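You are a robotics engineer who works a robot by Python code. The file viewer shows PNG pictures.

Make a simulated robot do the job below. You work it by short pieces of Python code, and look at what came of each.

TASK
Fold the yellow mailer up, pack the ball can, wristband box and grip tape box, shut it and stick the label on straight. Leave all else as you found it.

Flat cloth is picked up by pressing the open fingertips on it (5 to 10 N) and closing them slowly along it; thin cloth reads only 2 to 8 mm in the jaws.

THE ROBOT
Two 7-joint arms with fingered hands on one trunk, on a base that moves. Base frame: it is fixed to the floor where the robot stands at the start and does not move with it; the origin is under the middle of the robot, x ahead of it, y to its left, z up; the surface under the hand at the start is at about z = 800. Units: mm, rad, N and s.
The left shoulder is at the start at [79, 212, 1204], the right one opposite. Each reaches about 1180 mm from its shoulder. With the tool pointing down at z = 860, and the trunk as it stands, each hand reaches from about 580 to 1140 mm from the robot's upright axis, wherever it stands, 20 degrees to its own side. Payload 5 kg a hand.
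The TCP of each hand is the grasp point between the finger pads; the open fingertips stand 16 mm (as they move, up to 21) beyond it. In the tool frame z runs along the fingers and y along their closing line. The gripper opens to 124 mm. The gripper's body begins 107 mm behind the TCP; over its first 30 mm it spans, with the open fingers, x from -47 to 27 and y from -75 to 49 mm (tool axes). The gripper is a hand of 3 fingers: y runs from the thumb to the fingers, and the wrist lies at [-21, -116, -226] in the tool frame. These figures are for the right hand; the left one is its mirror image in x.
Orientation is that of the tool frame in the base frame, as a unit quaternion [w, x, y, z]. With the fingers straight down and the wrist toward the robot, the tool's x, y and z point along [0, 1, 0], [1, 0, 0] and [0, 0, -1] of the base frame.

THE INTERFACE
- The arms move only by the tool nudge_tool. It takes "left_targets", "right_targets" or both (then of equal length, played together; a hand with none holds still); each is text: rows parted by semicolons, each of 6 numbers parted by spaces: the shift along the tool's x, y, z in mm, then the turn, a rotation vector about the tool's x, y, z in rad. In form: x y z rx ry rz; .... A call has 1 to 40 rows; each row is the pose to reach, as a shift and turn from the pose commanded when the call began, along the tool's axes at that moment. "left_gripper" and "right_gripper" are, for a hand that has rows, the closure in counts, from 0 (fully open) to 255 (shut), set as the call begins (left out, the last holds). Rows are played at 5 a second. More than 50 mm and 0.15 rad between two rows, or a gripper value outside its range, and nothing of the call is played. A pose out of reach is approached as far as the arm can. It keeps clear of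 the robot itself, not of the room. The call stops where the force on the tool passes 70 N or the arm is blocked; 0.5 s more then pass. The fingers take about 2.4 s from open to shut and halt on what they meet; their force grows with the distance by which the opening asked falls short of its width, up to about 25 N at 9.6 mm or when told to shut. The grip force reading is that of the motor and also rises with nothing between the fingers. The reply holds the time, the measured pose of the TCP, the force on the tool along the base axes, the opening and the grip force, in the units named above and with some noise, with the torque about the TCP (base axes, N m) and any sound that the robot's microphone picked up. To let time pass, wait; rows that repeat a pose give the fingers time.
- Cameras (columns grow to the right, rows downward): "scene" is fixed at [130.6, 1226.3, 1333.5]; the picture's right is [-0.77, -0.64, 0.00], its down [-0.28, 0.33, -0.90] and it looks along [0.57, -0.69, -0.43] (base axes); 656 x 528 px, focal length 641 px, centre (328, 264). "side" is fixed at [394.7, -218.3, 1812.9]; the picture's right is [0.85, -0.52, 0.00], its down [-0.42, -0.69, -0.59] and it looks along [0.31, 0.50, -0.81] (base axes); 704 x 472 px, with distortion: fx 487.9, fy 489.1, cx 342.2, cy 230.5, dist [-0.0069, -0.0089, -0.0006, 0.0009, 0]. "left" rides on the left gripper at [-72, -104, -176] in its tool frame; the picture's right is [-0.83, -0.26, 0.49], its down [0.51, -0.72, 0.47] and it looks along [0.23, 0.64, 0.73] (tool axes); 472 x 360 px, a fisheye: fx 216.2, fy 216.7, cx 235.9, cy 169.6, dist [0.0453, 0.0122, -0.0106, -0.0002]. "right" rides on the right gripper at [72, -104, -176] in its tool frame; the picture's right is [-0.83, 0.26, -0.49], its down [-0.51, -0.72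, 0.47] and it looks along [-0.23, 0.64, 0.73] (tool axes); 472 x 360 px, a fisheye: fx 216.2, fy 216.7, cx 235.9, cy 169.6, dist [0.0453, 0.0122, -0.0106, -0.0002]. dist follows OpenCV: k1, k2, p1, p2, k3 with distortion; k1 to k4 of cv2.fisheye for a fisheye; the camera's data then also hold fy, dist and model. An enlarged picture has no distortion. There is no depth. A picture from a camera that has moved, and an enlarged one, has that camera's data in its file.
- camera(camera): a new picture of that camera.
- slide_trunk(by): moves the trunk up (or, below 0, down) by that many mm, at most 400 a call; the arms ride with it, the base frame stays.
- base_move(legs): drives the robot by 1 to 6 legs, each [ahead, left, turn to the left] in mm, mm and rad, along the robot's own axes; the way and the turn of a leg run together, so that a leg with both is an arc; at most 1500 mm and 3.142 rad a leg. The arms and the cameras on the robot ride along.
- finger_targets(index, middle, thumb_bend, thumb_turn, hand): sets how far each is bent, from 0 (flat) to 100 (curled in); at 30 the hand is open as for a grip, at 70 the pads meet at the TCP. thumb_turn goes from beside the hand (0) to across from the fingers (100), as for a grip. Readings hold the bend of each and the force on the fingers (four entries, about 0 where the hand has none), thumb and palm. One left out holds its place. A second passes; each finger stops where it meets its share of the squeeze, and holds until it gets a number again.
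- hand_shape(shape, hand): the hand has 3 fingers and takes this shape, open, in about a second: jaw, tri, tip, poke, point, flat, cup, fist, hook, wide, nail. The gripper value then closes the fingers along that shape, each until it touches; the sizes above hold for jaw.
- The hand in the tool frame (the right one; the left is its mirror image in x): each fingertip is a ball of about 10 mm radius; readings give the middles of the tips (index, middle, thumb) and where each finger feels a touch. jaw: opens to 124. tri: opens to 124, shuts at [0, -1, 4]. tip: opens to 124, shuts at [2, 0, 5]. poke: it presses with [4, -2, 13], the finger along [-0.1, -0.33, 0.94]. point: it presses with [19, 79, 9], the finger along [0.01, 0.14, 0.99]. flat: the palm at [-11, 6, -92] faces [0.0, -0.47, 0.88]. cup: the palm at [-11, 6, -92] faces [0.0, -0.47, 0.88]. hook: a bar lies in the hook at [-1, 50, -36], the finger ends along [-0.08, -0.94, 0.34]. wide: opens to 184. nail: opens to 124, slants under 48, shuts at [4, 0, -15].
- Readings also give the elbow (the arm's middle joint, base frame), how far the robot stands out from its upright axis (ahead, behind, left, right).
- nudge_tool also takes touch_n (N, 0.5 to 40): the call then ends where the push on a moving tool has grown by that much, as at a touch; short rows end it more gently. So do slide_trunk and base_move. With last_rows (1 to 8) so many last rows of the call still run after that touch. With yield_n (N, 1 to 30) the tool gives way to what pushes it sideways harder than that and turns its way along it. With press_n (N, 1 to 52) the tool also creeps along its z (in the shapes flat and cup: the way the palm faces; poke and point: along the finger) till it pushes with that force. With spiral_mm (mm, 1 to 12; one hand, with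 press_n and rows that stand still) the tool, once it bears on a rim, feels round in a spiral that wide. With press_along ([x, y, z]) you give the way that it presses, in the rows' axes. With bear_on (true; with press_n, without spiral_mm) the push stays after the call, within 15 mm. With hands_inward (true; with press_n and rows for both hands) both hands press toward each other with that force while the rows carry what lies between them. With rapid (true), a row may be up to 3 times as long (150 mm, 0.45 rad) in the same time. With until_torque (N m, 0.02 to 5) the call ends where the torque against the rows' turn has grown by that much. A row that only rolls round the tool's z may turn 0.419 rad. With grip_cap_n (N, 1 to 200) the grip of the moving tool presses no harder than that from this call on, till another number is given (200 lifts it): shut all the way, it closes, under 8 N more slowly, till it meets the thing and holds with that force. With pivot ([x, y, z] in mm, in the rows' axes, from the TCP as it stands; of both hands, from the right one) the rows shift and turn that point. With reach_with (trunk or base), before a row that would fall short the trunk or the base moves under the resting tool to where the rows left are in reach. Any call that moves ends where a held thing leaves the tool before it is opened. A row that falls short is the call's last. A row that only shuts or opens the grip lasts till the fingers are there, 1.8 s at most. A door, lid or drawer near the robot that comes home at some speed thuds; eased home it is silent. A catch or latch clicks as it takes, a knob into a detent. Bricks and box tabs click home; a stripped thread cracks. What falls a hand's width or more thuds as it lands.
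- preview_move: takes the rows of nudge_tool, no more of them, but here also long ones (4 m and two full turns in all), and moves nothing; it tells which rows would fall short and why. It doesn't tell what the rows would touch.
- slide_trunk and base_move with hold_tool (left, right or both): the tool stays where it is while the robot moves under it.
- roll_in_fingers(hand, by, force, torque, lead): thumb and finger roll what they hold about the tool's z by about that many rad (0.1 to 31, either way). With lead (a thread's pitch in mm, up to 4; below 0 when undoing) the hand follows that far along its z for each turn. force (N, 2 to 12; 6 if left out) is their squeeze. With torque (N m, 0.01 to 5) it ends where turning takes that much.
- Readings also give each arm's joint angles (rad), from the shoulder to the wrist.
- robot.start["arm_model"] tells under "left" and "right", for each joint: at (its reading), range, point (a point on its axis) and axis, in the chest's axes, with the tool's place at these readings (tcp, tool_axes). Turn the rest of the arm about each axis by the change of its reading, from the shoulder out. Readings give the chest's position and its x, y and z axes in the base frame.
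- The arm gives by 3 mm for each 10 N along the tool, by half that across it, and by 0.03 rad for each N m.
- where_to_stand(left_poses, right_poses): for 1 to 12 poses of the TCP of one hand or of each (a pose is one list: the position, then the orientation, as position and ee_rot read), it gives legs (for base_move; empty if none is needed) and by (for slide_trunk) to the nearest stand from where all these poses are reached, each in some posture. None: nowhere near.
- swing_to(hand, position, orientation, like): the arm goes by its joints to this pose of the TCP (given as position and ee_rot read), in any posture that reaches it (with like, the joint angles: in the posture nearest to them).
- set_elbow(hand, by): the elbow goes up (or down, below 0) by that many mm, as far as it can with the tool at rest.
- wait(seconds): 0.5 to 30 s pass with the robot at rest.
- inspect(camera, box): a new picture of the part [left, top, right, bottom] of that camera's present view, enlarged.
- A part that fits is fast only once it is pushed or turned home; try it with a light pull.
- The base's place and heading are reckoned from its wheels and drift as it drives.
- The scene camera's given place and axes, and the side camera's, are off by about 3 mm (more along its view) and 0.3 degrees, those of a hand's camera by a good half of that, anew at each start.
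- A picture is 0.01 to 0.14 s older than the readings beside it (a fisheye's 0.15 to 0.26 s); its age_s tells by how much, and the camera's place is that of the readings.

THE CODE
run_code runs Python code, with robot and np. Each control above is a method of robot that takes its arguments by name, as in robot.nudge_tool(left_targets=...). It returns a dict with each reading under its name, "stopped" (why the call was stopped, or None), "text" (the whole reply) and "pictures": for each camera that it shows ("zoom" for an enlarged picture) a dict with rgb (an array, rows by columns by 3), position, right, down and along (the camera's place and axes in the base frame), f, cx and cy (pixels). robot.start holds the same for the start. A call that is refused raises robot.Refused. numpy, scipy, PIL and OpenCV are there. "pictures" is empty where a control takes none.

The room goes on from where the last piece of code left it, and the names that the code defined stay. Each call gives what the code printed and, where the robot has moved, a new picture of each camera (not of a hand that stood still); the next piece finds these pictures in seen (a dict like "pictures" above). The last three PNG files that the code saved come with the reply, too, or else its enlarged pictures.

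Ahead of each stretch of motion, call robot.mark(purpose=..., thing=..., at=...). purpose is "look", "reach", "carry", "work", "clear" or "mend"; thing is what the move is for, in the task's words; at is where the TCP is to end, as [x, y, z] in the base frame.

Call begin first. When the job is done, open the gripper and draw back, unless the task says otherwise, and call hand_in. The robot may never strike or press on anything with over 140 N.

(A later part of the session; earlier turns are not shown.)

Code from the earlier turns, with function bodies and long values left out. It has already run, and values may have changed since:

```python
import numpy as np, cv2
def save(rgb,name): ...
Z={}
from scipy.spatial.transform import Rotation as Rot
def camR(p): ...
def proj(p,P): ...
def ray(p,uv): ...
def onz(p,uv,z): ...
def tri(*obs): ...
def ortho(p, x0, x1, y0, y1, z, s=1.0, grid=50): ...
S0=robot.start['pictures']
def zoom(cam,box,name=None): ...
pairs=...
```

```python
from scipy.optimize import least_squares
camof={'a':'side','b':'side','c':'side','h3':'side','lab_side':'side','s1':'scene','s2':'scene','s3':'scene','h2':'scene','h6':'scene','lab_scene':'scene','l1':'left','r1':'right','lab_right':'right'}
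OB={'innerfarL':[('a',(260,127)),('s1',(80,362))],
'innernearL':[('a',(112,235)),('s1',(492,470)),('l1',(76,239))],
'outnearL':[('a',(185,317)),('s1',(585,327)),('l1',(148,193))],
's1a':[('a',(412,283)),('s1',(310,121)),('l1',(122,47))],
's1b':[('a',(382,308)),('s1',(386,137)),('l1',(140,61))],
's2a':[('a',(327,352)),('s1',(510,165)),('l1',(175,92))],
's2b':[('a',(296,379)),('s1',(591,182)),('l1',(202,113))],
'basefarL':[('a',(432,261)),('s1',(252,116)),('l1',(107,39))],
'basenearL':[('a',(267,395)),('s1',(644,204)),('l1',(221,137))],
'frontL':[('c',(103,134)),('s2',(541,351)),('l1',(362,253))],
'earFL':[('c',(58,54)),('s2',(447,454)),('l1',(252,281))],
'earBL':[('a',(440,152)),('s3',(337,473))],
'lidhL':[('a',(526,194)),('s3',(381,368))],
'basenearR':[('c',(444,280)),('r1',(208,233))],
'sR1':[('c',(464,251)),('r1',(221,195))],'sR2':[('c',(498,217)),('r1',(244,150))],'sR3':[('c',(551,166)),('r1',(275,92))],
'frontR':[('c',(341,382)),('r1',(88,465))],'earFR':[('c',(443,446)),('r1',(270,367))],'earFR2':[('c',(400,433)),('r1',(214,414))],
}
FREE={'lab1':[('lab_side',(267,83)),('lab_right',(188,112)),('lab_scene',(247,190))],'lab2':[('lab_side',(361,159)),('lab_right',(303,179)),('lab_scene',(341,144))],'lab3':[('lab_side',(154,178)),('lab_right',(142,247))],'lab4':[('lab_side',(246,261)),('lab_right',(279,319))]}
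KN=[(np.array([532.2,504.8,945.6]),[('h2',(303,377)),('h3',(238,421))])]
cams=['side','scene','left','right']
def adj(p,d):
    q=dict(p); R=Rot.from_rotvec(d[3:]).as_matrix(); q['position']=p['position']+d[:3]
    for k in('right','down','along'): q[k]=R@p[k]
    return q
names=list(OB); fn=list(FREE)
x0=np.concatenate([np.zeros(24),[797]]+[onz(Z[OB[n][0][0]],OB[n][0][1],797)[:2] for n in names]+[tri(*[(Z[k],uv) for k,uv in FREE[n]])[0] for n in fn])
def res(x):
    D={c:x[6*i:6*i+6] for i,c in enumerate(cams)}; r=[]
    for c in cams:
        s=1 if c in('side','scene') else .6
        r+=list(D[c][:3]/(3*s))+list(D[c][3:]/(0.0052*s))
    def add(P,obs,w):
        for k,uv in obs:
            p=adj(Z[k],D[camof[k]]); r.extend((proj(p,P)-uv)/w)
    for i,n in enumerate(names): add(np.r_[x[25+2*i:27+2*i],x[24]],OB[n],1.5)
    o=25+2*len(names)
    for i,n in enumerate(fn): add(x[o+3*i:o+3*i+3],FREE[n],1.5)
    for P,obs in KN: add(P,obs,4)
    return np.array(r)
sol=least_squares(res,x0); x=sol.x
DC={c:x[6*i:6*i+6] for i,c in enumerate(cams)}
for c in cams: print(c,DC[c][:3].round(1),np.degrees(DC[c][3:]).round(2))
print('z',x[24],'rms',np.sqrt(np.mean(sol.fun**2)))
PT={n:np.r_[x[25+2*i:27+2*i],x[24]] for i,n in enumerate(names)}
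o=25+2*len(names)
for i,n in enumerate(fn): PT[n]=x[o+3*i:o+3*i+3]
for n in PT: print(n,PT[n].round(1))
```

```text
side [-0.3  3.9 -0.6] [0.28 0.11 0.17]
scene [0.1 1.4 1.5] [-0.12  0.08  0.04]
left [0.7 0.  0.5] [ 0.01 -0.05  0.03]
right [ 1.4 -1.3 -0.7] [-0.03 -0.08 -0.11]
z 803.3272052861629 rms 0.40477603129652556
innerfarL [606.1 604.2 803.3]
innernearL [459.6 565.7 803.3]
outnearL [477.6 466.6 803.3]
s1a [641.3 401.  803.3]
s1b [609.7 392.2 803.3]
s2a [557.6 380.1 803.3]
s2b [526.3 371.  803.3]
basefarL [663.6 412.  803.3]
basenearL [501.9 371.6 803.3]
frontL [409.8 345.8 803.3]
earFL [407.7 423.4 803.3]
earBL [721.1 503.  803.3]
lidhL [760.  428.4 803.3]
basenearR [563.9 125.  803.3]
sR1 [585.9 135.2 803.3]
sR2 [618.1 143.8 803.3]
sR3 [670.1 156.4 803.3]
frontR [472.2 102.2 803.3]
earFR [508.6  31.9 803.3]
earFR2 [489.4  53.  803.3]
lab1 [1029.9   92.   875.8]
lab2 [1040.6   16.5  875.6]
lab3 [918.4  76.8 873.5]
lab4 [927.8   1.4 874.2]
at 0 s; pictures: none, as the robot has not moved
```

```python
def fix(p,cam): return adj(p,DC[cam]) if cam in('side','scene') else p
_z0=zoom
def zoom(cam,box,name=None):
    z=fix(robot.inspect(camera=cam,box=[int(b) for b in box])['pictures']['zoom'],cam)
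    if name: save(z['rgb'],name)
    return z
ZC={k:adj(Z[k],DC[camof[k]]) for k in camof}
d1=PT['basefarL']-PT['basenearL']; d2=PT['basenearL']-PT['basenearR']
print(np.degrees(np.arctan2(d1[1],d1[0])),np.degrees(np.arctan2(d2[1],d2[0]))-90)
yaw=np.radians(14.1); ea=np.array([np.cos(yaw),np.sin(yaw),0]); eb=np.array([-np.sin(yaw),np.cos(yaw),0])
C=(PT['basefarL']+PT['basenearR'])/2; C[2]=800; print(C)
def tob(P): d=np.asarray(P)-C; return np.array([d@ea,d@eb,d[2]])
def frb(a,b,h): return C+a*ea+b*eb+np.array([0,0,h])
for n in PT: print(n,tob(PT[n]).round(1))
for n,k,uv in [('lidL front','b',(247,105)),('lidR front','b',(466,264)),('lid hinge L','b',(115,210)),('lid hinge R','b',(341,390)),('dustL tip','b',(139,73)),('dustL 2','b',(98,105)),('dustR tip','b',(530,361)),('dustR 2','b',(490,402)),('tuck L','b',(322,68)),('tuck R','b',(503,190)),('tuck root R','b',(464,257)),('earBL2','a',(472,158)),('earBL3','a',(372,205)),('earBLroot','a',(519,194)),('outfarL','a',(345,191)),('innerroot','a',(338,188)),('innerroot n','a',(187,311)),('tab','a',(135,213)),('notch','c',(228,245)),('notch','c',(204,240)),('notch','c',(225,264)),('earFL2','a',(122,399)),('earFL3','a',(197,339)),('earFLroot','c',(105,132))]:
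    print(n,tob(onz(ZC[k],uv,803.3)).round(1))
for n,uv in [('crease1',(400,275)),('crease2',(400,287))]: print(n,tob(onz(ZC['s1'],uv,803.3)).round(1))
def orthob(p,a0,a1,b0,b1,h,s=1.0,grid=50,gain=1.0):
    As=np.arange(a1,a0,-1/s); Bs=np.arange(b1,b0,-1/s); A,B=np.meshgrid(As,Bs,indexing='ij')
    P=C+A[...,None]*ea+B[...,None]*eb+np.array([0,0,h]); uv=proj(p,P).astype(np.float32)
    im=cv2.remap(np.asarray(p['rgb']).astype(np.uint8),uv[...,0],uv[...,1],cv2.INTER_CUBIC)
    im=np.ascontiguousarray(np.clip(im*gain,0,255).astype(np.uint8))
    if grid:
        for a in np.arange(np.ceil(a0/grid)*grid,a1,grid):
            for b in np.arange(np.ceil(b0/grid)*grid,b1,grid): cv2.drawMarker(im,(int((b1-b)*s),int((a1-a)*s)),(0,255,255),cv2.MARKER_CROSS,5,1)
            cv2.putText(im,str(int(a)),(0,int((a1-a)*s)),0,0.35,(255,255,255),1)
        for b in np.arange(np.ceil(b0/grid)*grid,b1,grid): cv2.putText(im,str(int(b)),(int((b1-b)*s)-10,10),0,0.35,(255,255,255),1)
    return im
save(orthob(fix(S0['side'],'side'),-300,600,-620,620,3,0.9,gain=1.4),'a.png')
save(orthob(fix(S0['left'],'left'),-300,600,-620,620,0,0.9),'b.png')
```

```text
14.01318261532545 14.102079231753052
[613.74709919 268.45842529 800.        ]
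innerfarL [ 74.3 327.5   3.3]
innernearL [-77.1 325.8   3.3]
outnearL [-83.8 225.3   3.3]
s1a [ 59.  121.9   3.3]
s1b [ 26.3 121.    3.3]
s2a [-27.3 121.9   3.3]
s2b [-59.8 120.7   3.3]
basefarL [ 83.3 127.    3.3]
basenearL [-83.3 127.3   3.3]
frontL [-179.   124.7    3.3]
earFL [-162.1  200.5    3.3]
earBL [161.2 201.3   3.3]
lidhL [180.8 119.5   3.3]
basenearR [ -83.3 -127.     3.3]
sR1 [ -59.4 -122.5    3.3]
sR2 [ -26.1 -122.     3.3]
sR3 [  27.3 -122.4    3.3]
frontR [-177.8 -126.7    3.3]
earFR [-159.6 -203.8    3.3]
earFR2 [-173.1 -178.7    3.3]
lab1 [ 360.6 -272.6   75.8]
lab2 [ 352.6 -348.4   75.6]
lab3 [ 248.8 -260.2   73.5]
lab4 [ 239.5 -335.6   74.2]
lidL front [338.9 116.7   3.3]
lidR front [ 337.7 -116.8    3.3]
lid hinge L [181.7 118.9   3.3]
lid hinge R [ 181.5 -119.5    3.3]
dustL tip [300.4 208.1   3.3]
dustL 2 [250.2 207.8   3.3]
dustR tip [ 300.4 -205.4    3.3]
dustR 2 [ 250.9 -205.1    3.3]
tuck L [415.5  98.2   3.3]
tuck R [417.4 -93.9   3.3]
tuck root R [ 342.  -111.6    3.3]
earBL2 [176.3 177.4   3.3]
earBL3 [ 86.7 200.6   3.3]
earBLroot [177.4 123.5   3.3]
outfarL [ 80.7 226.9   3.3]
innerroot [ 78.8 233.3   3.3]
innerroot n [-79.7 227.3   3.3]
tab [-51.8 331.4   3.3]
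notch [-169.4   -3.9    3.3]
notch [-178.7   10.6    3.3]
notch [-179.5  -12.8    3.3]
earFL2 [-160.4  200.5    3.3]
earFL3 [-89.8 201.8   3.3]
earFLroot [-176.8  124.4    3.3]
crease1 [-11.7 221.1   3.3]
crease2 [-14.2 229.2   3.3]
at 0 s; pictures: a.png, b.png
```

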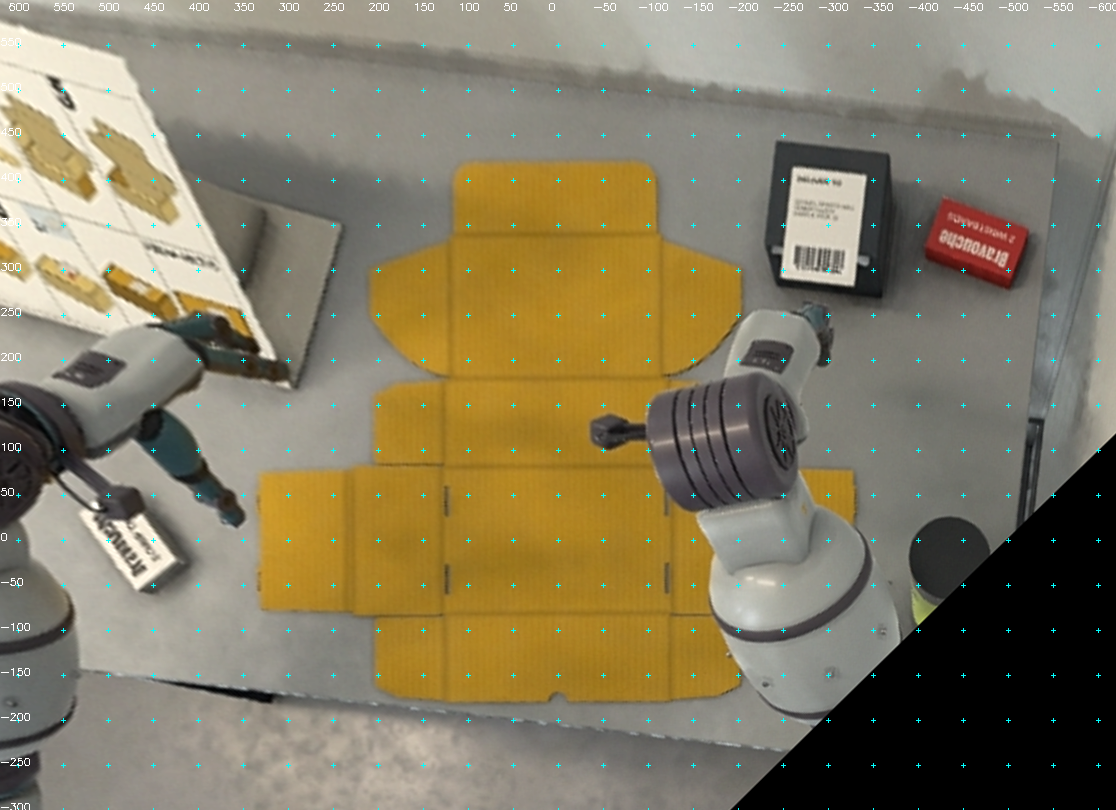

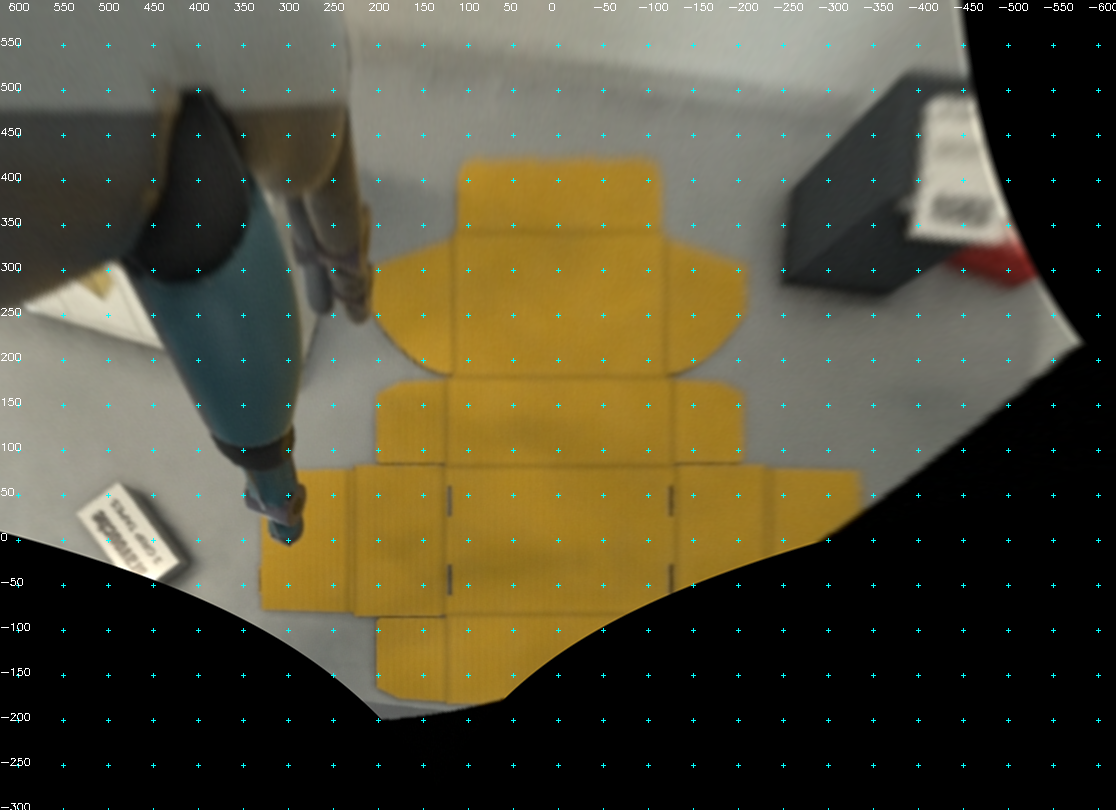

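```python
sd=fix(S0['side'],'side'); sc=fix(S0['scene'],'scene'); rc=adj(S0['right'],DC['right']); lc=adj(S0['left'],DC['left'])
print('board top right',tob(tri((sd,(333,104)),(sc,(232,151)))[0]).round(0),tri((sd,(333,104)),(sc,(232,151)))[1])
print('board bottom right',tob(onz(sd,(287,197),800)).round(0),tob(onz(sc,(305,332),800)).round(0))
print('board bottom left',tob(onz(sc,(47,477),800)).round(0))
# hand joints (left hand) from scene and side
Rl=Rot.from_quat([0.707,0.707,0,0]).as_matrix(); pl=np.array([604.0,505.1,948.2])
def tool(P): return (Rl.T@(P-pl)).round(0)
h1=adj(Z['h1'],DC['scene'])
for n,u,v in [('thumb IP',(421,412),(247,387)),('thumb MCP',(406,315),(255,328)),('idx DIP',(189,350),(503,300)),('idx PIP',(212,294),(478,270)),('mid PIP',(130,288),(497,205)),('mid DIP',(130,360),(507,256)),('idx tip',(178,385),(511,313))]:
    X,e=tri((h1,u),(ZC['h3'],v)); print(n,tool(X),e)
Z['can_s']=zoom('side',[410,400,520,472],'a.png')
Z['can_r']=zoom('right',[235,290,335,360],'b.png')
Z['gt_sc']=zoom('scene',[305,380,425,470],'c.png')
Z['gt_sd']=zoom('side',[160,160,250,230])
```

```text
board top right [309. 247. 265.] [0.8, 0.8]
board bottom right [174. 296.   0.] [169. 284.   0.]
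board bottom left [290. 688.   0.]
thumb IP [ -4. -64. -22.] [0.1, 0.1]
thumb MCP [ -7. -53. -61.] [1.2, 1.2]
idx DIP [-12.  65. -14.] [0.4, 0.4]
idx PIP [-14.  54. -43.] [0.3, 0.3]
mid PIP [ 14.  80. -48.] [0.4, 0.4]
mid DIP [ 13.  81. -13.] [0.6, 0.6]
idx tip [-8. 69.  3.] [1.3, 1.3]
at 0 s; pictures: a.png, b.png, c.png
```

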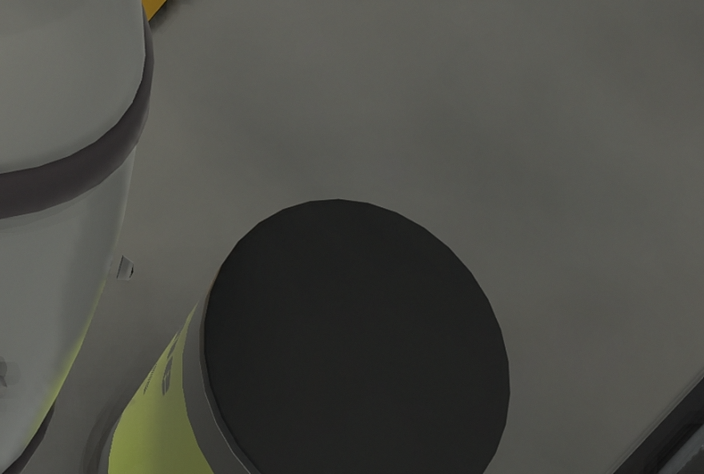

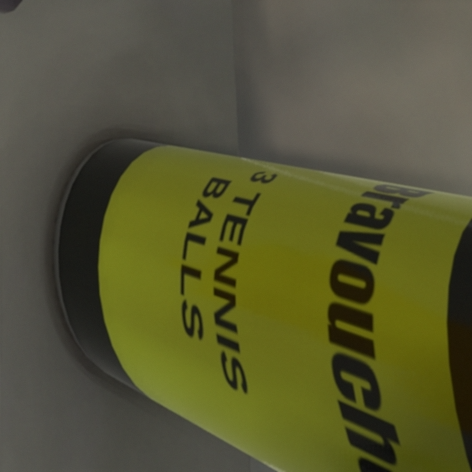

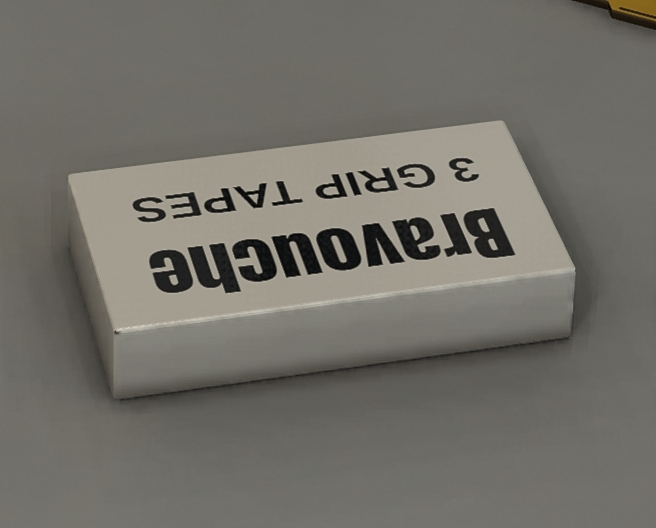

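```python
g=Z['gt_sc']
b1=onz(g,(114,398),800); b2=onz(g,(571,337),800); print(b1,b2)
for h in (20,22,24):
    T=[onz(g,uv,800+h) for uv in[(116,331),(576,269),(503,120),(68,175)]]; print(h,np.round(T,1).tolist(),np.linalg.norm(T[0]-T[1]).round(1),np.linalg.norm(T[1]-T[2]).round(1))
w=ZC['lab_side']
b1=onz(w,(376,308),800); b2=onz(w,(477,440),800); print('wb',b1,b2)
for h in (26,30,34):
    T=[onz(w,uv,800+h) for uv in[(386,294),(489,427),(561,392),(456,260)]]; print(h,np.round(T,1).tolist(),np.linalg.norm(T[0]-T[1]).round(1),np.linalg.norm(T[1]-T[2]).round(1))
# can: fit circles
cs=Z['can_s']; cr=adj(Z['can_r'],DC['right']); r2=adj(Z['r2'],DC['right'])
top_s=[(338,199),(290,208),(250,232),(218,270),(204,330),(210,390),(245,460),(400,212),(455,250),(495,315),(510,385),(502,445)]
top_r=[(190,205),(215,215),(238,243),(254,280),(184,240),(187,280)]
bot_r=[(108,141),(80,165),(62,205),(58,260),(66,315),(88,355)]
def rs(x):
    cx,cy,R,H=x; r=[]
    for uv in top_s: r.append(np.linalg.norm(onz(cs,uv,800+H)[:2]-[cx,cy])-R)
    for uv in top_r: r.append(np.linalg.norm(onz(r2,uv,800+H)[:2]-[cx,cy])-R)
    for uv in bot_r: r.append(np.linalg.norm(onz(cr,uv,800)[:2]-[cx,cy])-R)
    return r
s=least_squares(rs,[640,-170,37,210]); print('can',s.x.round(1),np.round(s.fun,1), tob([s.x[0],s.x[1],800]))
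AM=robot.start['arm_model']
def fk(hand,q,chest,cax):
    m=AM[hand]; R=np.eye(3); t=np.zeros(3); pts=[]; axs=[]
    for i in range(7):
        p=R@np.array(m['point'][i])+t; a=R@np.array(m['axis'][i]); a/=np.linalg.norm(a); pts.append(p); axs.append(a)
        Ri=Rot.from_rotvec(a*(q[i]-m['at'][i])).as_matrix(); R=Ri@R; t=Ri@(t-p)+p
    Cx=np.array(cax).T; W=lambda v: Cx@v+np.array(chest)
    return W(R@np.array(m['tcp'])+t), Cx@R@np.array(m['tool_axes']).T, np.array([W(p) for p in pts]), np.array([Cx@a for a in axs])
st=robot.start
for h in('left','right'):
    p,R,pts,ax=fk(h,st[h+'_joint angles'],st['chest position'],st['chest axes']); print(p.round(1),pts.round(0).tolist())
```

```text
[512.64365343 768.7113207  800.        ] [446.31727534 687.74170883 800.        ]
20 [[511.4, 769.5, 820.0], [445.9, 688.4, 820.0], [488.3, 654.6, 820.0], [553.9, 735.8, 820.0]] 104.2 54.2
22 [[509.9, 771.3, 822.0], [444.7, 690.5, 822.0], [486.9, 656.9, 822.0], [552.3, 737.7, 822.0]] 103.8 54.0
24 [[508.5, 773.1, 824.0], [443.5, 692.6, 824.0], [485.5, 659.1, 824.0], [550.6, 739.6, 824.0]] 103.4 53.8
wb [1019.39615853  -52.15166017  800.        ] [1007.98227632 -150.11984021  800.        ]
26 [[1016.0, -52.6, 826.0], [1004.8, -149.8, 826.0], [1060.2, -157.5, 826.0], [1072.8, -59.1, 826.0]] 97.9 55.9
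30 [[1013.5, -53.3, 830.0], [1002.3, -150.1, 830.0], [1057.5, -157.7, 830.0], [1070.1, -59.8, 830.0]] 97.5 55.7
34 [[1011.0, -53.9, 834.0], [999.8, -150.4, 834.0], [1054.8, -157.9, 834.0], [1067.3, -60.4, 834.0]] 97.1 55.5
can [ 641.  -171.4   37.7  201.3] [ 0.4  0.2  0.1  0.5 -0.2 -0.4 -0.7  0.4  0.1 -1.5 -2.1 -1.9  1.4 -2.3
  3.   4.3  1.7  5.9 -0.9 -0.9 -1.  -2.3 -1.7 -1.9] [ -80.77847019 -433.2818203     0.        ]
[604.9 504.8 948.5] [[80.0, 128.0, 1205.0], [80.0, 211.0, 1205.0], [80.0, 333.0, 1129.0], [114.0, 622.0, 960.0], [246.0, 611.0, 1021.0], [489.0, 527.0, 1174.0], [522.0, 527.0, 1130.0]]
[744.3  13.2 951.8] [[80.0, -128.0, 1205.0], [80.0, -212.0, 1205.0], [166.0, -207.0, 1091.0], [393.0, -180.0, 843.0], [488.0, -121.0, 937.0], [629.0, -8.0, 1177.0], [662.0, -8.0, 1133.0]]
at 0 s; pictures: none, as the robot has not moved
```

```python
ez=np.array([0,0,1.])
def ori(yawd,pitch=0,roll=0):
    R0=np.array([eb,ea,-ez]).T
    return Rot.from_rotvec(ez*np.radians(yawd)).as_matrix()@R0@Rot.from_rotvec([0,np.radians(roll),0]).as_matrix()@Rot.from_rotvec([-np.radians(pitch),0,0]).as_matrix()
def q2R(q): return Rot.from_quat([q[1],q[2],q[3],q[0]]).as_matrix()
def R2q(R): q=Rot.from_matrix(R).as_quat(); return [float(q[3]),float(q[0]),float(q[1]),float(q[2])]
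ST=dict(robot.start)
def meas(h): return np.array(ST[h+'_position'],float), q2R(ST[h+'_ee_rot'])
CMD={h:meas(h) for h in('left','right')}
def rowtxt(h,poses):
    p0,R0=CMD[h]; out=[]
    for p,R in poses:
        out.append(' '.join('%.4f'%v for v in np.r_[R0.T@(p-p0),Rot.from_matrix(R0.T@R).as_rotvec()]))
    return '; '.join(out)
def prev(left=None,right=None):
    kw={}
    if left: kw['left_targets']=rowtxt('left',left)
    if right: kw['right_targets']=rowtxt('right',right)
    r=robot.preview_move(**kw); return r
for name,P in [('front',[(frb(-155,-70,120),ori(10,15)),(frb(-155,-70,20),ori(10,15))]),('back',[(frb(300,-165,120),ori(10,0)),(frb(300,-165,10),ori(10,0))]),('back tilt',[(frb(300,-165,120),ori(10,-15)),(frb(300,-165,10),ori(10,-15))]),('side',[(frb(0,-305,120),ori(80,15)),(frb(0,-305,20),ori(80,15))])]:
    r=prev(right=P); print(name,r['text'],[k for k in r if k not in('text',)])
r=prev(left=[(frb(0,60,120),ori(-60)),(frb(0,60,18),ori(-60))]); print(r['text'])
r=prev(left=[(frb(0,60,120),ori(-90)),(frb(0,60,18),ori(-90))]); print(r['text'])
```

```text
front every row is in reach
right fingertips at the last pose, as now bent (base frame): [[540.0, 201.0, 836.0], [552.0, 179.0, 835.0], [417.0, 136.0, 801.0]] ['stopped', 'every row is in reach', 'right fingertips at the last pose, as now bent (base frame)', 'pictures']
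back every row is in reach
right fingertips at the last pose, as now bent (base frame): [[1006.0, 220.0, 807.0], [1017.0, 198.0, 806.0], [879.0, 153.0, 809.0]] ['stopped', 'every row is in reach', 'right fingertips at the last pose, as now bent (base frame)', 'pictures']
back tilt every row is in reach
right fingertips at the last pose, as now bent (base frame): [[1003.0, 219.0, 788.0], [1014.0, 196.0, 787.0], [881.0, 154.0, 827.0]] ['stopped', 'every row is in reach', 'right fingertips at the last pose, as now bent (base frame)', 'pictures']
side every row is in reach
right fingertips at the last pose, as now bent (base frame): [[674.0, 43.0, 835.0], [699.0, 46.0, 834.0], [693.0, -95.0, 800.0]] ['stopped', 'every row is in reach', 'right fingertips at the last pose, as now bent (base frame)', 'pictures']
every row is in reach
left fingertips at the last pose, as now bent (base frame): [[642.0, 270.0, 814.0], [660.0, 287.0, 813.0], [549.0, 379.0, 816.0]]
every row is in reach
left fingertips at the last pose, as now bent (base frame): [[608.0, 256.0, 814.0], [632.0, 262.0, 813.0], [582.0, 397.0, 816.0]]
at 0 s; pictures: scene, side
```

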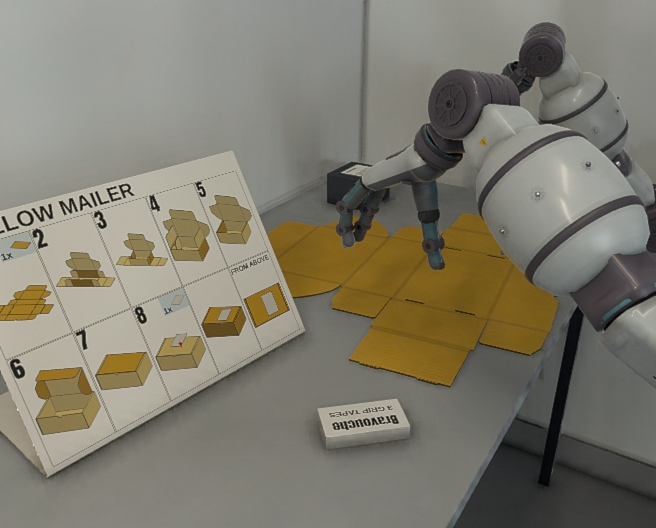

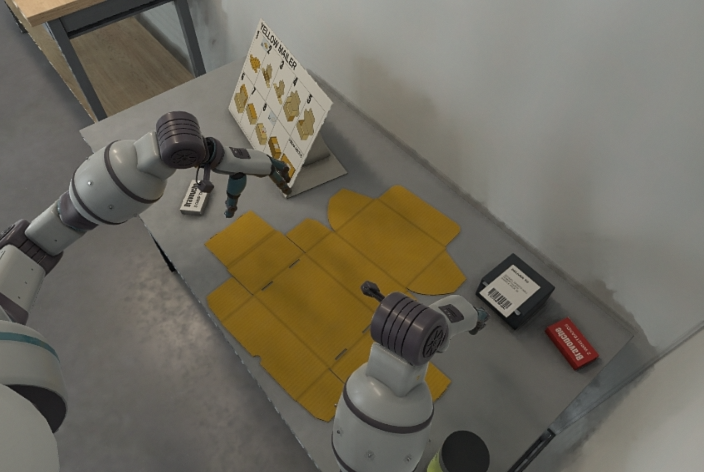

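```python
def ik(hand,p,R,q0,chest,cax,elbow_z=None,w=1e-3):
    rng=np.array(AM[hand]['range']); q0=np.clip(q0,rng[:,0]+.01,rng[:,1]-.01)
    def f(q):
        pp,RR,pts,_=fk(hand,q,chest,cax)
        r=list(pp-p)+list(200*Rot.from_matrix(RR@R.T).as_rotvec())
        if elbow_z is not None: r.append(0.05*(pts[3][2]-elbow_z))
        return np.r_[r,w*(q-q0)]
    s=least_squares(f,q0,bounds=(rng[:,0],rng[:,1]),max_nfev=60)
    return s.x,np.linalg.norm(s.fun[:6]),fk(hand,s.x,chest,cax)[2]
CAN=np.array([641.,-171.4])
def armclear(pts):
    E,W=pts[3],pts[5]; t=np.linspace(0,1,15)[:,None]; P=E+(W-E)*t; rad=np.interp(t[:,0],[0,.3,.55,.75,.9,1],[65,60,80,75,50,55])
    dh=np.maximum(np.linalg.norm(P[:,:2]-CAN,axis=1)-38,0); dz=np.maximum(P[:,2]-1003,0)
    can=(np.hypot(dh,dz)-rad).min()
    edge=(P[:,0]-(445-0.115*P[:,1])); tab=(np.hypot(np.maximum(-edge,0),np.maximum(P[:,2]-800,0))-rad).min()
    return round(can),round(tab)
ch,cx_=st['chest position'],st['chest axes']
for name,p,R in [('start',)+meas('right'),('front',frb(-155,-70,25),ori(10,15)),('front30',frb(-155,-70,25),ori(30,15)),('back',frb(300,-165,10),ori(10,0)),('side',frb(-55,-270,25),ori(20,15)),('sideend',frb(0,-120,60),ori(90,0))]:
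    print(name)
    for ez_ in(900,1000,1100,1200):
        q,e,pts=ik('right',p,R,np.array(st['right_joint angles']),ch,cx_,ez_); print('  ',q.round(2),round(e,1),pts[3].round(0),pts[5].round(0),armclear(pts))
for name,p,R in [('hold60',frb(0,60,18),ori(-60)),('hold90',frb(0,60,18),ori(-90))]:
    print(name)
    for ez_ in(900,1000,1100,1200):
        q,e,pts=ik('left',p,R,np.array(st['left_joint angles']),ch,cx_,ez_); print('  ',q.round(2),round(e,1),pts[3].round(0),pts[5].round(0),armclear(pts))
```

```text
start
   [ 1.33  0.23 -0.69  1.93  0.3  -1.89  0.77] 0.0 [ 439. -300.  900.] [ 627.   -9. 1176.] (3, 43)
   [ 1.57  0.44 -1.01  1.93  0.58 -1.75  1.07] 0.0 [ 476. -387. 1000.] [ 627.   -9. 1176.] (25, 135)
   [ 1.82  0.53 -1.31  1.93  0.76 -1.59  1.28] 0.0 [ 496. -426. 1100.] [ 627.   -9. 1176.] (65, 235)
   [ 2.08  0.56 -1.62  1.93  0.9  -1.41  1.44] 0.0 [ 505. -434. 1200.] [ 627.   -9. 1176.] (105, 307)
front
   [ 1.36  0.36 -1.5   2.34  0.02 -1.65  1.24] 0.0 [ 425. -345.  900.] [ 334.   74. 1013.] (147, 51)
   [ 1.64  0.34 -1.74  2.34  0.14 -1.63  1.53] 0.0 [ 494. -339. 1000.] [ 334.   74. 1013.] (98, 135)
   [ 1.89  0.28 -1.94  2.34  0.24 -1.58  1.79] 0.0 [ 537. -310. 1100.] [ 334.   74. 1013.] (82, 169)
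   [ 2.12  0.16 -2.12  2.34  0.32 -1.51  2.04] 0.0 [ 557. -260. 1200.] [ 334.   74. 1013.] (118, 181)
front30
   [ 1.31  0.47 -1.39  2.34  0.21 -1.3   0.91] 0.0 [ 399. -399.  900.] [ 373.   29. 1013.] (140, 71)
   [ 1.61  0.48 -1.67  2.34  0.22 -1.24  1.2 ] 0.0 [ 469. -403. 1000.] [ 373.   29. 1013.] (107, 134)
   [ 1.88  0.43 -1.91  2.34  0.21 -1.19  1.48] 0.0 [ 516. -381. 1100.] [ 373.   29. 1013.] (91, 165)
   [ 2.12  0.32 -2.13  2.34  0.18 -1.14  1.76] 0.0 [ 543. -335. 1200.] [ 373.   29. 1013.] (103, 169)
back
   [ 1.39 -0.32 -0.25  0.95  0.01 -1.22 -0.02] 0.2 [449. -55. 943.] [ 848.  115. 1035.] (81, 78)
   [ 1.6  -0.02 -0.98  0.95  0.59 -1.1   0.38] 0.0 [ 511. -171. 1000.] [ 848.  115. 1036.] (-15, 135)
   [ 1.87  0.06 -1.56  0.94  1.03 -0.88  0.63] 0.0 [ 548. -205. 1100.] [ 848.  115. 1036.] (21, 178)
   [ 2.12 -0.01 -2.11  0.94  1.46 -0.62  0.76] 0.0 [ 558. -177. 1200.] [ 848.  115. 1036.] (84, 181)
side
   [ 1.1   0.71 -0.93  2.23  0.43 -1.11  0.63] 0.0 [ 307. -504.  900.] [ 497. -120. 1013.] (60, 96)
   [ 1.43  0.83 -1.32  2.23  0.4  -1.    0.92] 0.0 [ 361. -541. 1000.] [ 497. -120. 1013.] (60, 132)
   [ 1.8   0.84 -1.73  2.23  0.33 -0.91  1.22] 0.0 [ 408. -545. 1100.] [ 497. -120. 1013.] (60, 158)
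   [ 2.12  0.76 -2.11  2.23  0.22 -0.83  1.55] 0.0 [ 449. -519. 1200.] [ 497. -120. 1013.] (60, 158)
sideend
   [ 1.34  0.18 -0.81  1.66  1.24 -1.6  -0.72] 0.0 [ 445. -272.  900.] [ 692.   45. 1086.] (-21, 40)
   [ 1.6   0.34 -1.18  1.66  1.51 -1.28 -0.66] 0.0 [ 493. -342. 1000.] [ 692.   45. 1086.] (-33, 135)
   [ 1.85  0.4  -1.51  1.66  1.73 -1.02 -0.67] 0.0 [ 522. -364. 1100.] [ 692.   45. 1086.] (10, 212)
   [ 2.1   0.37 -1.84  1.66  2.   -0.78 -0.76] 0.0 [ 538. -354. 1200.] [ 692.   45. 1086.] (51, 231)
hold60
   [ 0.61  0.87 -0.04  2.08  1.18 -1.34 -0.34] 0.0 [143. 576. 900.] [ 534.  425. 1044.] (514, 103)
   [ 0.68  1.13 -0.28  2.08  1.29 -1.07 -0.25] 0.0 [ 149.  639. 1000.] [ 534.  425. 1044.] (514, 146)
   [ 1.04  1.33 -0.77  2.08  1.38 -0.83 -0.17] 0.0 [ 170.  671. 1100.] [ 534.  425. 1044.] (514, 184)
   [ 2.18  1.38 -2.05  2.08  1.46 -0.58 -0.12] 0.0 [ 203.  675. 1200.] [ 534.  425. 1044.] (514, 189)
hold90
   [ 0.76  0.84 -0.11  1.93  1.45 -1.55 -0.87] 0.0 [190. 564. 900.] [ 592.  444. 1044.] (526, 93)
   [ 0.88  1.1  -0.42  1.93  1.62 -1.26 -0.86] 0.0 [ 192.  630. 1000.] [ 592.  444. 1044.] (526, 145)
   [ 1.29  1.28 -0.99  1.93  1.8  -1.01 -0.9 ] 0.0 [ 209.  661. 1100.] [ 592.  444. 1044.] (526, 184)
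   [ 2.15  1.3  -2.    1.93  2.02 -0.77 -1.01] 0.0 [ 240.  664. 1200.] [ 592.  444. 1044.] (526, 189)
at 0 s; pictures: none, as the robot has not moved
```

```python
def upd(r,show=True):
    for k,v in r.items():
        if k not in('pictures','text'): ST[k]=v
    if show: brief(r)
    return r
def tips(h):
    p,R=meas(h); return [p+R@np.array(t) for t in ST[h+'_fingertips']]
def fb(v): v=np.array(v); return np.array([v@ea,v@eb,v[2]])
def brief(r):
    extra=[l for l in r['text'].split('\n') if not l.startswith(('left_','right_','clock','trunk travel','robot x','stands out','chest '))]
    print('t',r.get('clock'),'stopped:',r['stopped'],extra)
    for h in('left','right'):
        if h+'_position' not in r: continue
        print(' ',h[0],'tcp',tob(meas(h)[0]).round(1),'F',fb(ST[h+'_force']).round(1),'gap',ST[h+'_finger_gap'],'ff',ST[h+'_finger forces'],'elb',tob(ST[h+'_elbow']).round(0),'\n     tips',[tob(t).round(1).tolist() for t in tips(h)])
def sync(h=None):
    for k in([h] if h else['left','right']): CMD[k]=meas(k)
robot.mark(purpose='reach',thing='yellow mailer',at=[700,300,1080])
r=upd(robot.slide_trunk(by=130)); print(r['text'])
r=upd(robot.base_move(legs=[[-2,134,0.25]])); print(r['text']); sync()
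```

```text
t 2.2 stopped: None []
  l tcp [ 48.8 232.2 277.1] F [ 0.5 -0.1 -0.1] gap 123.8 ff [0.0, 0.0, 0.0, 0.0, 0.1, 0.1] elb [-414.  483.  334.] 
     tips [[114.7, 206.0, 273.0], [121.4, 230.6, 272.0], [-20.9, 249.5, 274.4]]
  r tcp [  65.  -279.1  280.7] F [ 0.5 -0.5  1.2] gap 123.5 ff [0.1, 0.0, 0.0, 0.0, 0.0, 0.0] elb [-358. -337.  192.] 
     tips [[136.5, -288.2, 276.8], [130.9, -312.1, 277.0], [-5.2, -261.2, 278.5]]
clock: 2.2
left_position: [604.5, 505.6, 1077.1]
left_ee_rot: [0.0, 0.707, 0.707, 0.001]
left_force: [0.5, 0.0, -0.1]
left_ft_torque: [-0.03, 0.04, 0.01]
left_finger_gap: 123.8
left_gripper_force: 0.1
left_shape: jaw
left_bend: [30.0, 30.0, 30.0, 97.0]
left_finger forces: [0.0, 0.0, 0.0, 0.0, 0.1, 0.1]
left_fingertips: [[-9.4, 70.3, 4.2], [16.1, 70.8, 5.2], [-0.3, -71.8, 2.6]]
left_joint angles: [0.379, 1.087, 0.129, 2.007, 0.997, -1.384, 0.33]
left_elbow: [94.1, 636.4, 1133.8]
right_position: [744.8, 13.6, 1080.7]
right_ee_rot: [0.0, 0.707, 0.707, 0.002]
right_force: [0.6, -0.4, 1.2]
right_ft_torque: [-0.03, 0.04, -0.02]
right_finger_gap: 123.5
right_gripper_force: 0.0
right_shape: jaw
right_bend: [30.0, 30.0, 30.0, 97.0]
right_finger forces: [0.1, 0.0, 0.0, 0.0, 0.0, 0.0]
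right_fingertips: [[8.6, 71.5, 4.1], [-16.0, 71.9, 3.9], [0.2, -72.5, 2.0]]
right_joint angles: [0.909, -0.112, -0.34, 1.796, -0.106, -1.838, 0.314]
right_elbow: [348.8, -145.8, 992.5]
trunk travel left (down, up): [-529.0, 34.0]
robot x, y, heading: [1.9, -1.8, -0.004]
stands out: [840.0, 260.0, 728.0, 284.0]
chest position: [12.3, 1.2, 1350.9]
chest axes: [[0.9679, -0.0001, -0.2512], [0.0001, 1.0, -0.0001], [0.2512, 0.0001, 0.9679]]
t 4.5 stopped: None []
  l tcp [-46.5 535.5 278.5] F [-0.8 -0.3 -0.3] gap 123.8 ff [0.0, 0.0, 0.1, 0.0, 0.0, 0.0] elb [-556.  663.  333.] 
     tips [[23.9, 526.7, 274.3], [24.2, 552.2, 273.4], [-118.3, 534.7, 275.9]]
  r tcp [ 94.9  43.2 279.8] F [0.  0.8 0.3] gap 123.5 ff [0.1, 0.0, 0.1, 0.0, 0.0, 0.1] elb [-297. -116.  190.] 
     tips [[166.4, 52.4, 275.5], [167.0, 27.8, 275.7], [22.4, 42.9, 278.0]]
clock: 4.5
left_position: [438.2, 776.5, 1078.5]
left_ee_rot: [-0.001, 0.612, 0.791, 0.001]
left_force: [-0.7, -0.5, -0.3]
left_ft_torque: [-0.02, -0.01, -0.06]
left_finger_gap: 123.8
left_gripper_force: 0.0
left_shape: jaw
left_bend: [30.0, 30.0, 30.0, 97.0]
left_finger forces: [0.0, 0.0, 0.1, 0.0, 0.0, 0.0]
left_fingertips: [[-9.4, 70.3, 4.2], [16.1, 70.8, 5.2], [-0.3, -71.8, 2.6]]
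left_joint angles: [0.379, 1.087, 0.131, 2.007, 0.997, -1.384, 0.33]
left_elbow: [-86.5, 775.7, 1133.4]
right_position: [695.3, 333.5, 1079.8]
right_ee_rot: [-0.001, 0.612, 0.791, -0.001]
right_force: [-0.2, 0.8, 0.3]
right_ft_torque: [0.01, -0.01, 0.0]
right_finger_gap: 123.5
right_gripper_force: 0.1
right_shape: jaw
right_bend: [30.0, 30.0, 30.0, 97.0]
right_finger forces: [0.1, 0.0, 0.1, 0.0, 0.0, 0.1]
right_fingertips: [[8.6, 71.5, 4.1], [-16.0, 71.9, 3.9], [0.2, -72.5, 2.0]]
right_joint angles: [0.909, -0.113, -0.339, 1.794, -0.105, -1.843, 0.314]
right_elbow: [353.9, 83.4, 990.1]
trunk travel left (down, up): [-529.0, 34.0]
robot x, y, heading: [-18.0, 133.2, 0.253]
stands out: [839.0, 260.0, 729.0, 284.0]
chest position: [-7.0, 137.2, 1350.4]
chest axes: [[0.9373, 0.2428, -0.2502], [-0.2509, 0.968, -0.0006], [0.242, 0.0633, 0.9682]]
at 5 s; pictures: scene, right, left, side
```

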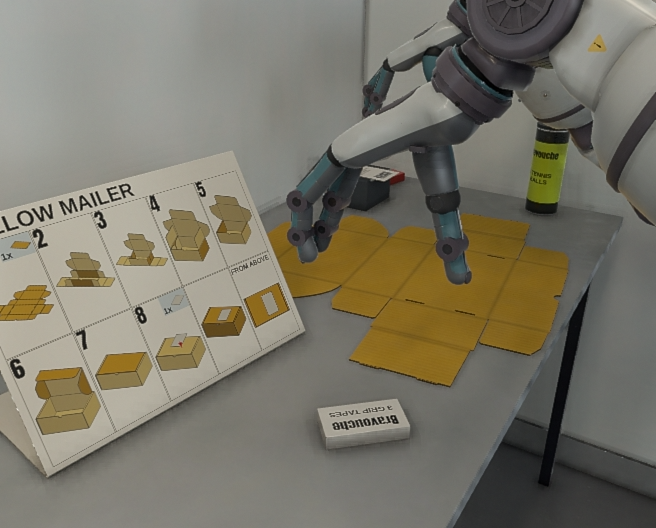

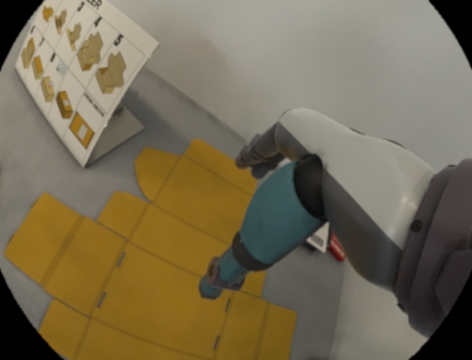

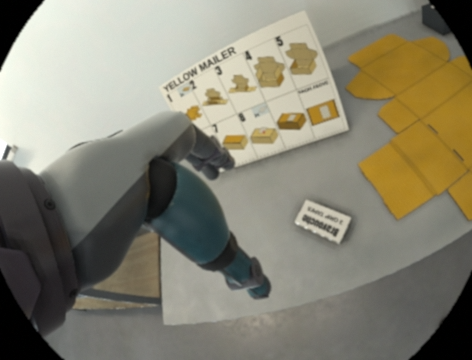

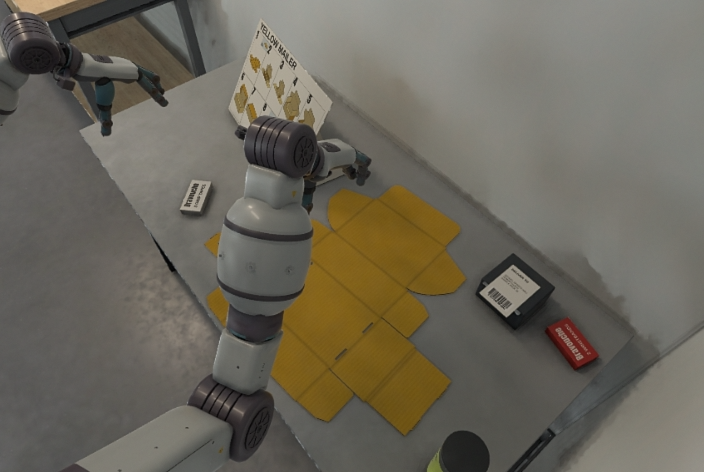

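```python
# panel model in box coords (a,b,h); hinges at mid-thickness h=1.5
HA=81.7; HB=128.5; HE=124.0; WH=99.0; LID=158.5; LB=117.0; SO=224.5; SI=232.5
def rotabout(p,d,ang):
    T=np.eye(4); R=Rot.from_rotvec(np.array(d,float)*np.radians(ang)).as_matrix(); T[:3,:3]=R; T[:3,3]=np.array(p)-R@np.array(p,float); return T
def panels(A={},h=3.2):
    g=lambda k:A.get(k,0.); P={}; hm=1.6
    T0=rotabout([0,0,0],[0,0,1],g('yaw')); T0[:3,3]=[g('da'),g('db'),0]
    def add(n,T,pts): X=np.array([[a,b,h,1] for a,b in pts]); P[n]=(X@T.T)[:,:3]
    add('base',T0,[(-HA,-127),(HA,-127),(HA,127),(-HA,127)])
    TF=T0@rotabout([-HA,0,hm],[0,1,0],g('F')); add('F',TF,[(-HA,-125.5),(-179,-125.5),(-179,-12),(-169,0),(-179,12),(-179,125.5),(-HA,125.5)])
    TB=T0@rotabout([HA,0,hm],[0,-1,0],g('B')); add('B',TB,[(HA,-125.5),(181,-125.5),(181,125.5),(HA,125.5)])
    TL=TB@rotabout([181,0,hm],[0,-1,0],g('Lid')); add('Lid',TL,[(181,-LB),(339,-LB),(339,LB),(181,LB)])
    TT=TL@rotabout([339,0,hm],[0,-1,0],g('T')); add('T',TT,[(339,-112),(400,-112),(414,-106),(420,-92),(420,92),(414,106),(400,112),(339,112)])
    for s,n in((1,'L'),(-1,'R')):
        add('FE'+n,TF@rotabout([0,s*HE,hm],[s,0,0],g('FE'+n)),[(-85,s*HE),(-85,s*197),(-89.5,s*202),(-161,s*202),(-176,s*177),(-176.5,s*HE)])
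        add('BE'+n,TB@rotabout([0,s*HE,hm],[s,0,0],g('BE'+n)),[(85,s*HE),(85,s*197),(88,s*202),(161,s*202),(176,s*177),(177,s*HE)])
        add('D'+n,TL@rotabout([0,s*LB,hm],[s,0,0],g('D'+n)),[(183,s*LB),(186,s*140),(198,s*162),(220,s*186),(250,s*206.5),(300.5,s*206.5),(335,s*LB)])
        TO=T0@rotabout([0,s*HB,hm],[s,0,0],g('O'+n)); add('O'+n,TO,[(-83,s*HB),(-83,s*SO),(83,s*SO),(83,s*HB)])
        TS=TO@rotabout([0,s*SO,hm],[s,0,0],g('S'+n)); TI=TS@rotabout([0,s*SI,hm],[s,0,0],g('I'+n))
        add('I'+n,TI,[(-79,s*SI),(-76,s*326.5),(-58,s*326.5),(-56,s*331.5),(-31,s*331.5),(-29,s*326.5),(29,s*326.5),(31,s*331.5),(56,s*331.5),(58,s*326.5),(76,s*326.5),(79,s*SI)])
        for t in(1,-1): add('slot%s%d'%(n,t),T0,[(t*27,s*119.5),(t*27,s*124),(t*60,s*124),(t*60,s*119.5)])
    return P
def W(X): X=np.asarray(X,float); return C+X[...,0:1]*ea+X[...,1:2]*eb+X[...,2:3]*ez
def overlay(p,A={},name=None,scale=1.5,gain=1.3,only=None,pts=None,h=3.2):
    im=np.clip(np.asarray(p['rgb'])*gain,0,255).astype(np.uint8); im=cv2.resize(im,None,fx=scale,fy=scale,interpolation=cv2.INTER_CUBIC)
    if A is not None:
      for n,X in panels(A,h).items():
        if only and n not in only: continue
        X=np.vstack([X,X[:1]]); Y=np.vstack([np.linspace(X[i],X[i+1],6) for i in range(len(X)-1)])
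        Yw=W(Y)
        if ((Yw-p['position'])@p['along']).min()<5: continue
        uv=(proj(p,Yw)+.5)*scale-.5
        cv2.polylines(im,[np.round(np.clip(uv,-5000,5000)*8).astype(np.int32)],False,(0,255,255),1,cv2.LINE_AA,3)
    if pts is not None:
        for X in pts:
            uv=(proj(p,np.array(X))+.5)*scale-.5; r=10*p['f']/((X-p['position'])@p['along'])*scale
            if abs(uv).max()<5000 and r>0: cv2.circle(im,(int(uv[0]*8),int(uv[1]*8)),int(r*8),(255,60,60),1,cv2.LINE_AA,3)
    if name: save(im,name)
    return im
def look(cam,P,half,name=None,A=None,tipsof=(),**kw):
    base=fix(robot.camera(camera=cam)['pictures'][cam],cam); Hh,Ww=base['rgb'].shape[:2]
    uv=proj(base,W(P)); d=np.linalg.norm(W(P)-base['position']); r=base['f']*half/d; rx=r*Ww/Hh if cam in('side','scene') else r
    x0=np.clip(uv[0]-rx,0,Ww-20);x1=np.clip(uv[0]+rx,x0+20,Ww);y0=np.clip(uv[1]-r,0,Hh-20);y1=np.clip(uv[1]+r,y0+20,Hh)
    z=zoom(cam,[x0,y0,x1,y1]); pts=[t for h in tipsof for t in tips(h)]
    if name: overlay(z,A,name,pts=pts,**kw)
    return z
zr=look('right',[0,60,0],200,'a.png',{},scale=2,gain=1.1)
zl=look('left',[0,200,0],200,'b.png',{},scale=2,gain=1.)
zs=look('scene',[-50,535,290],110,'c.png',None,tipsof=['left','right'])
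```

```text
at 5 s; pictures: a.png, b.png, c.png
```

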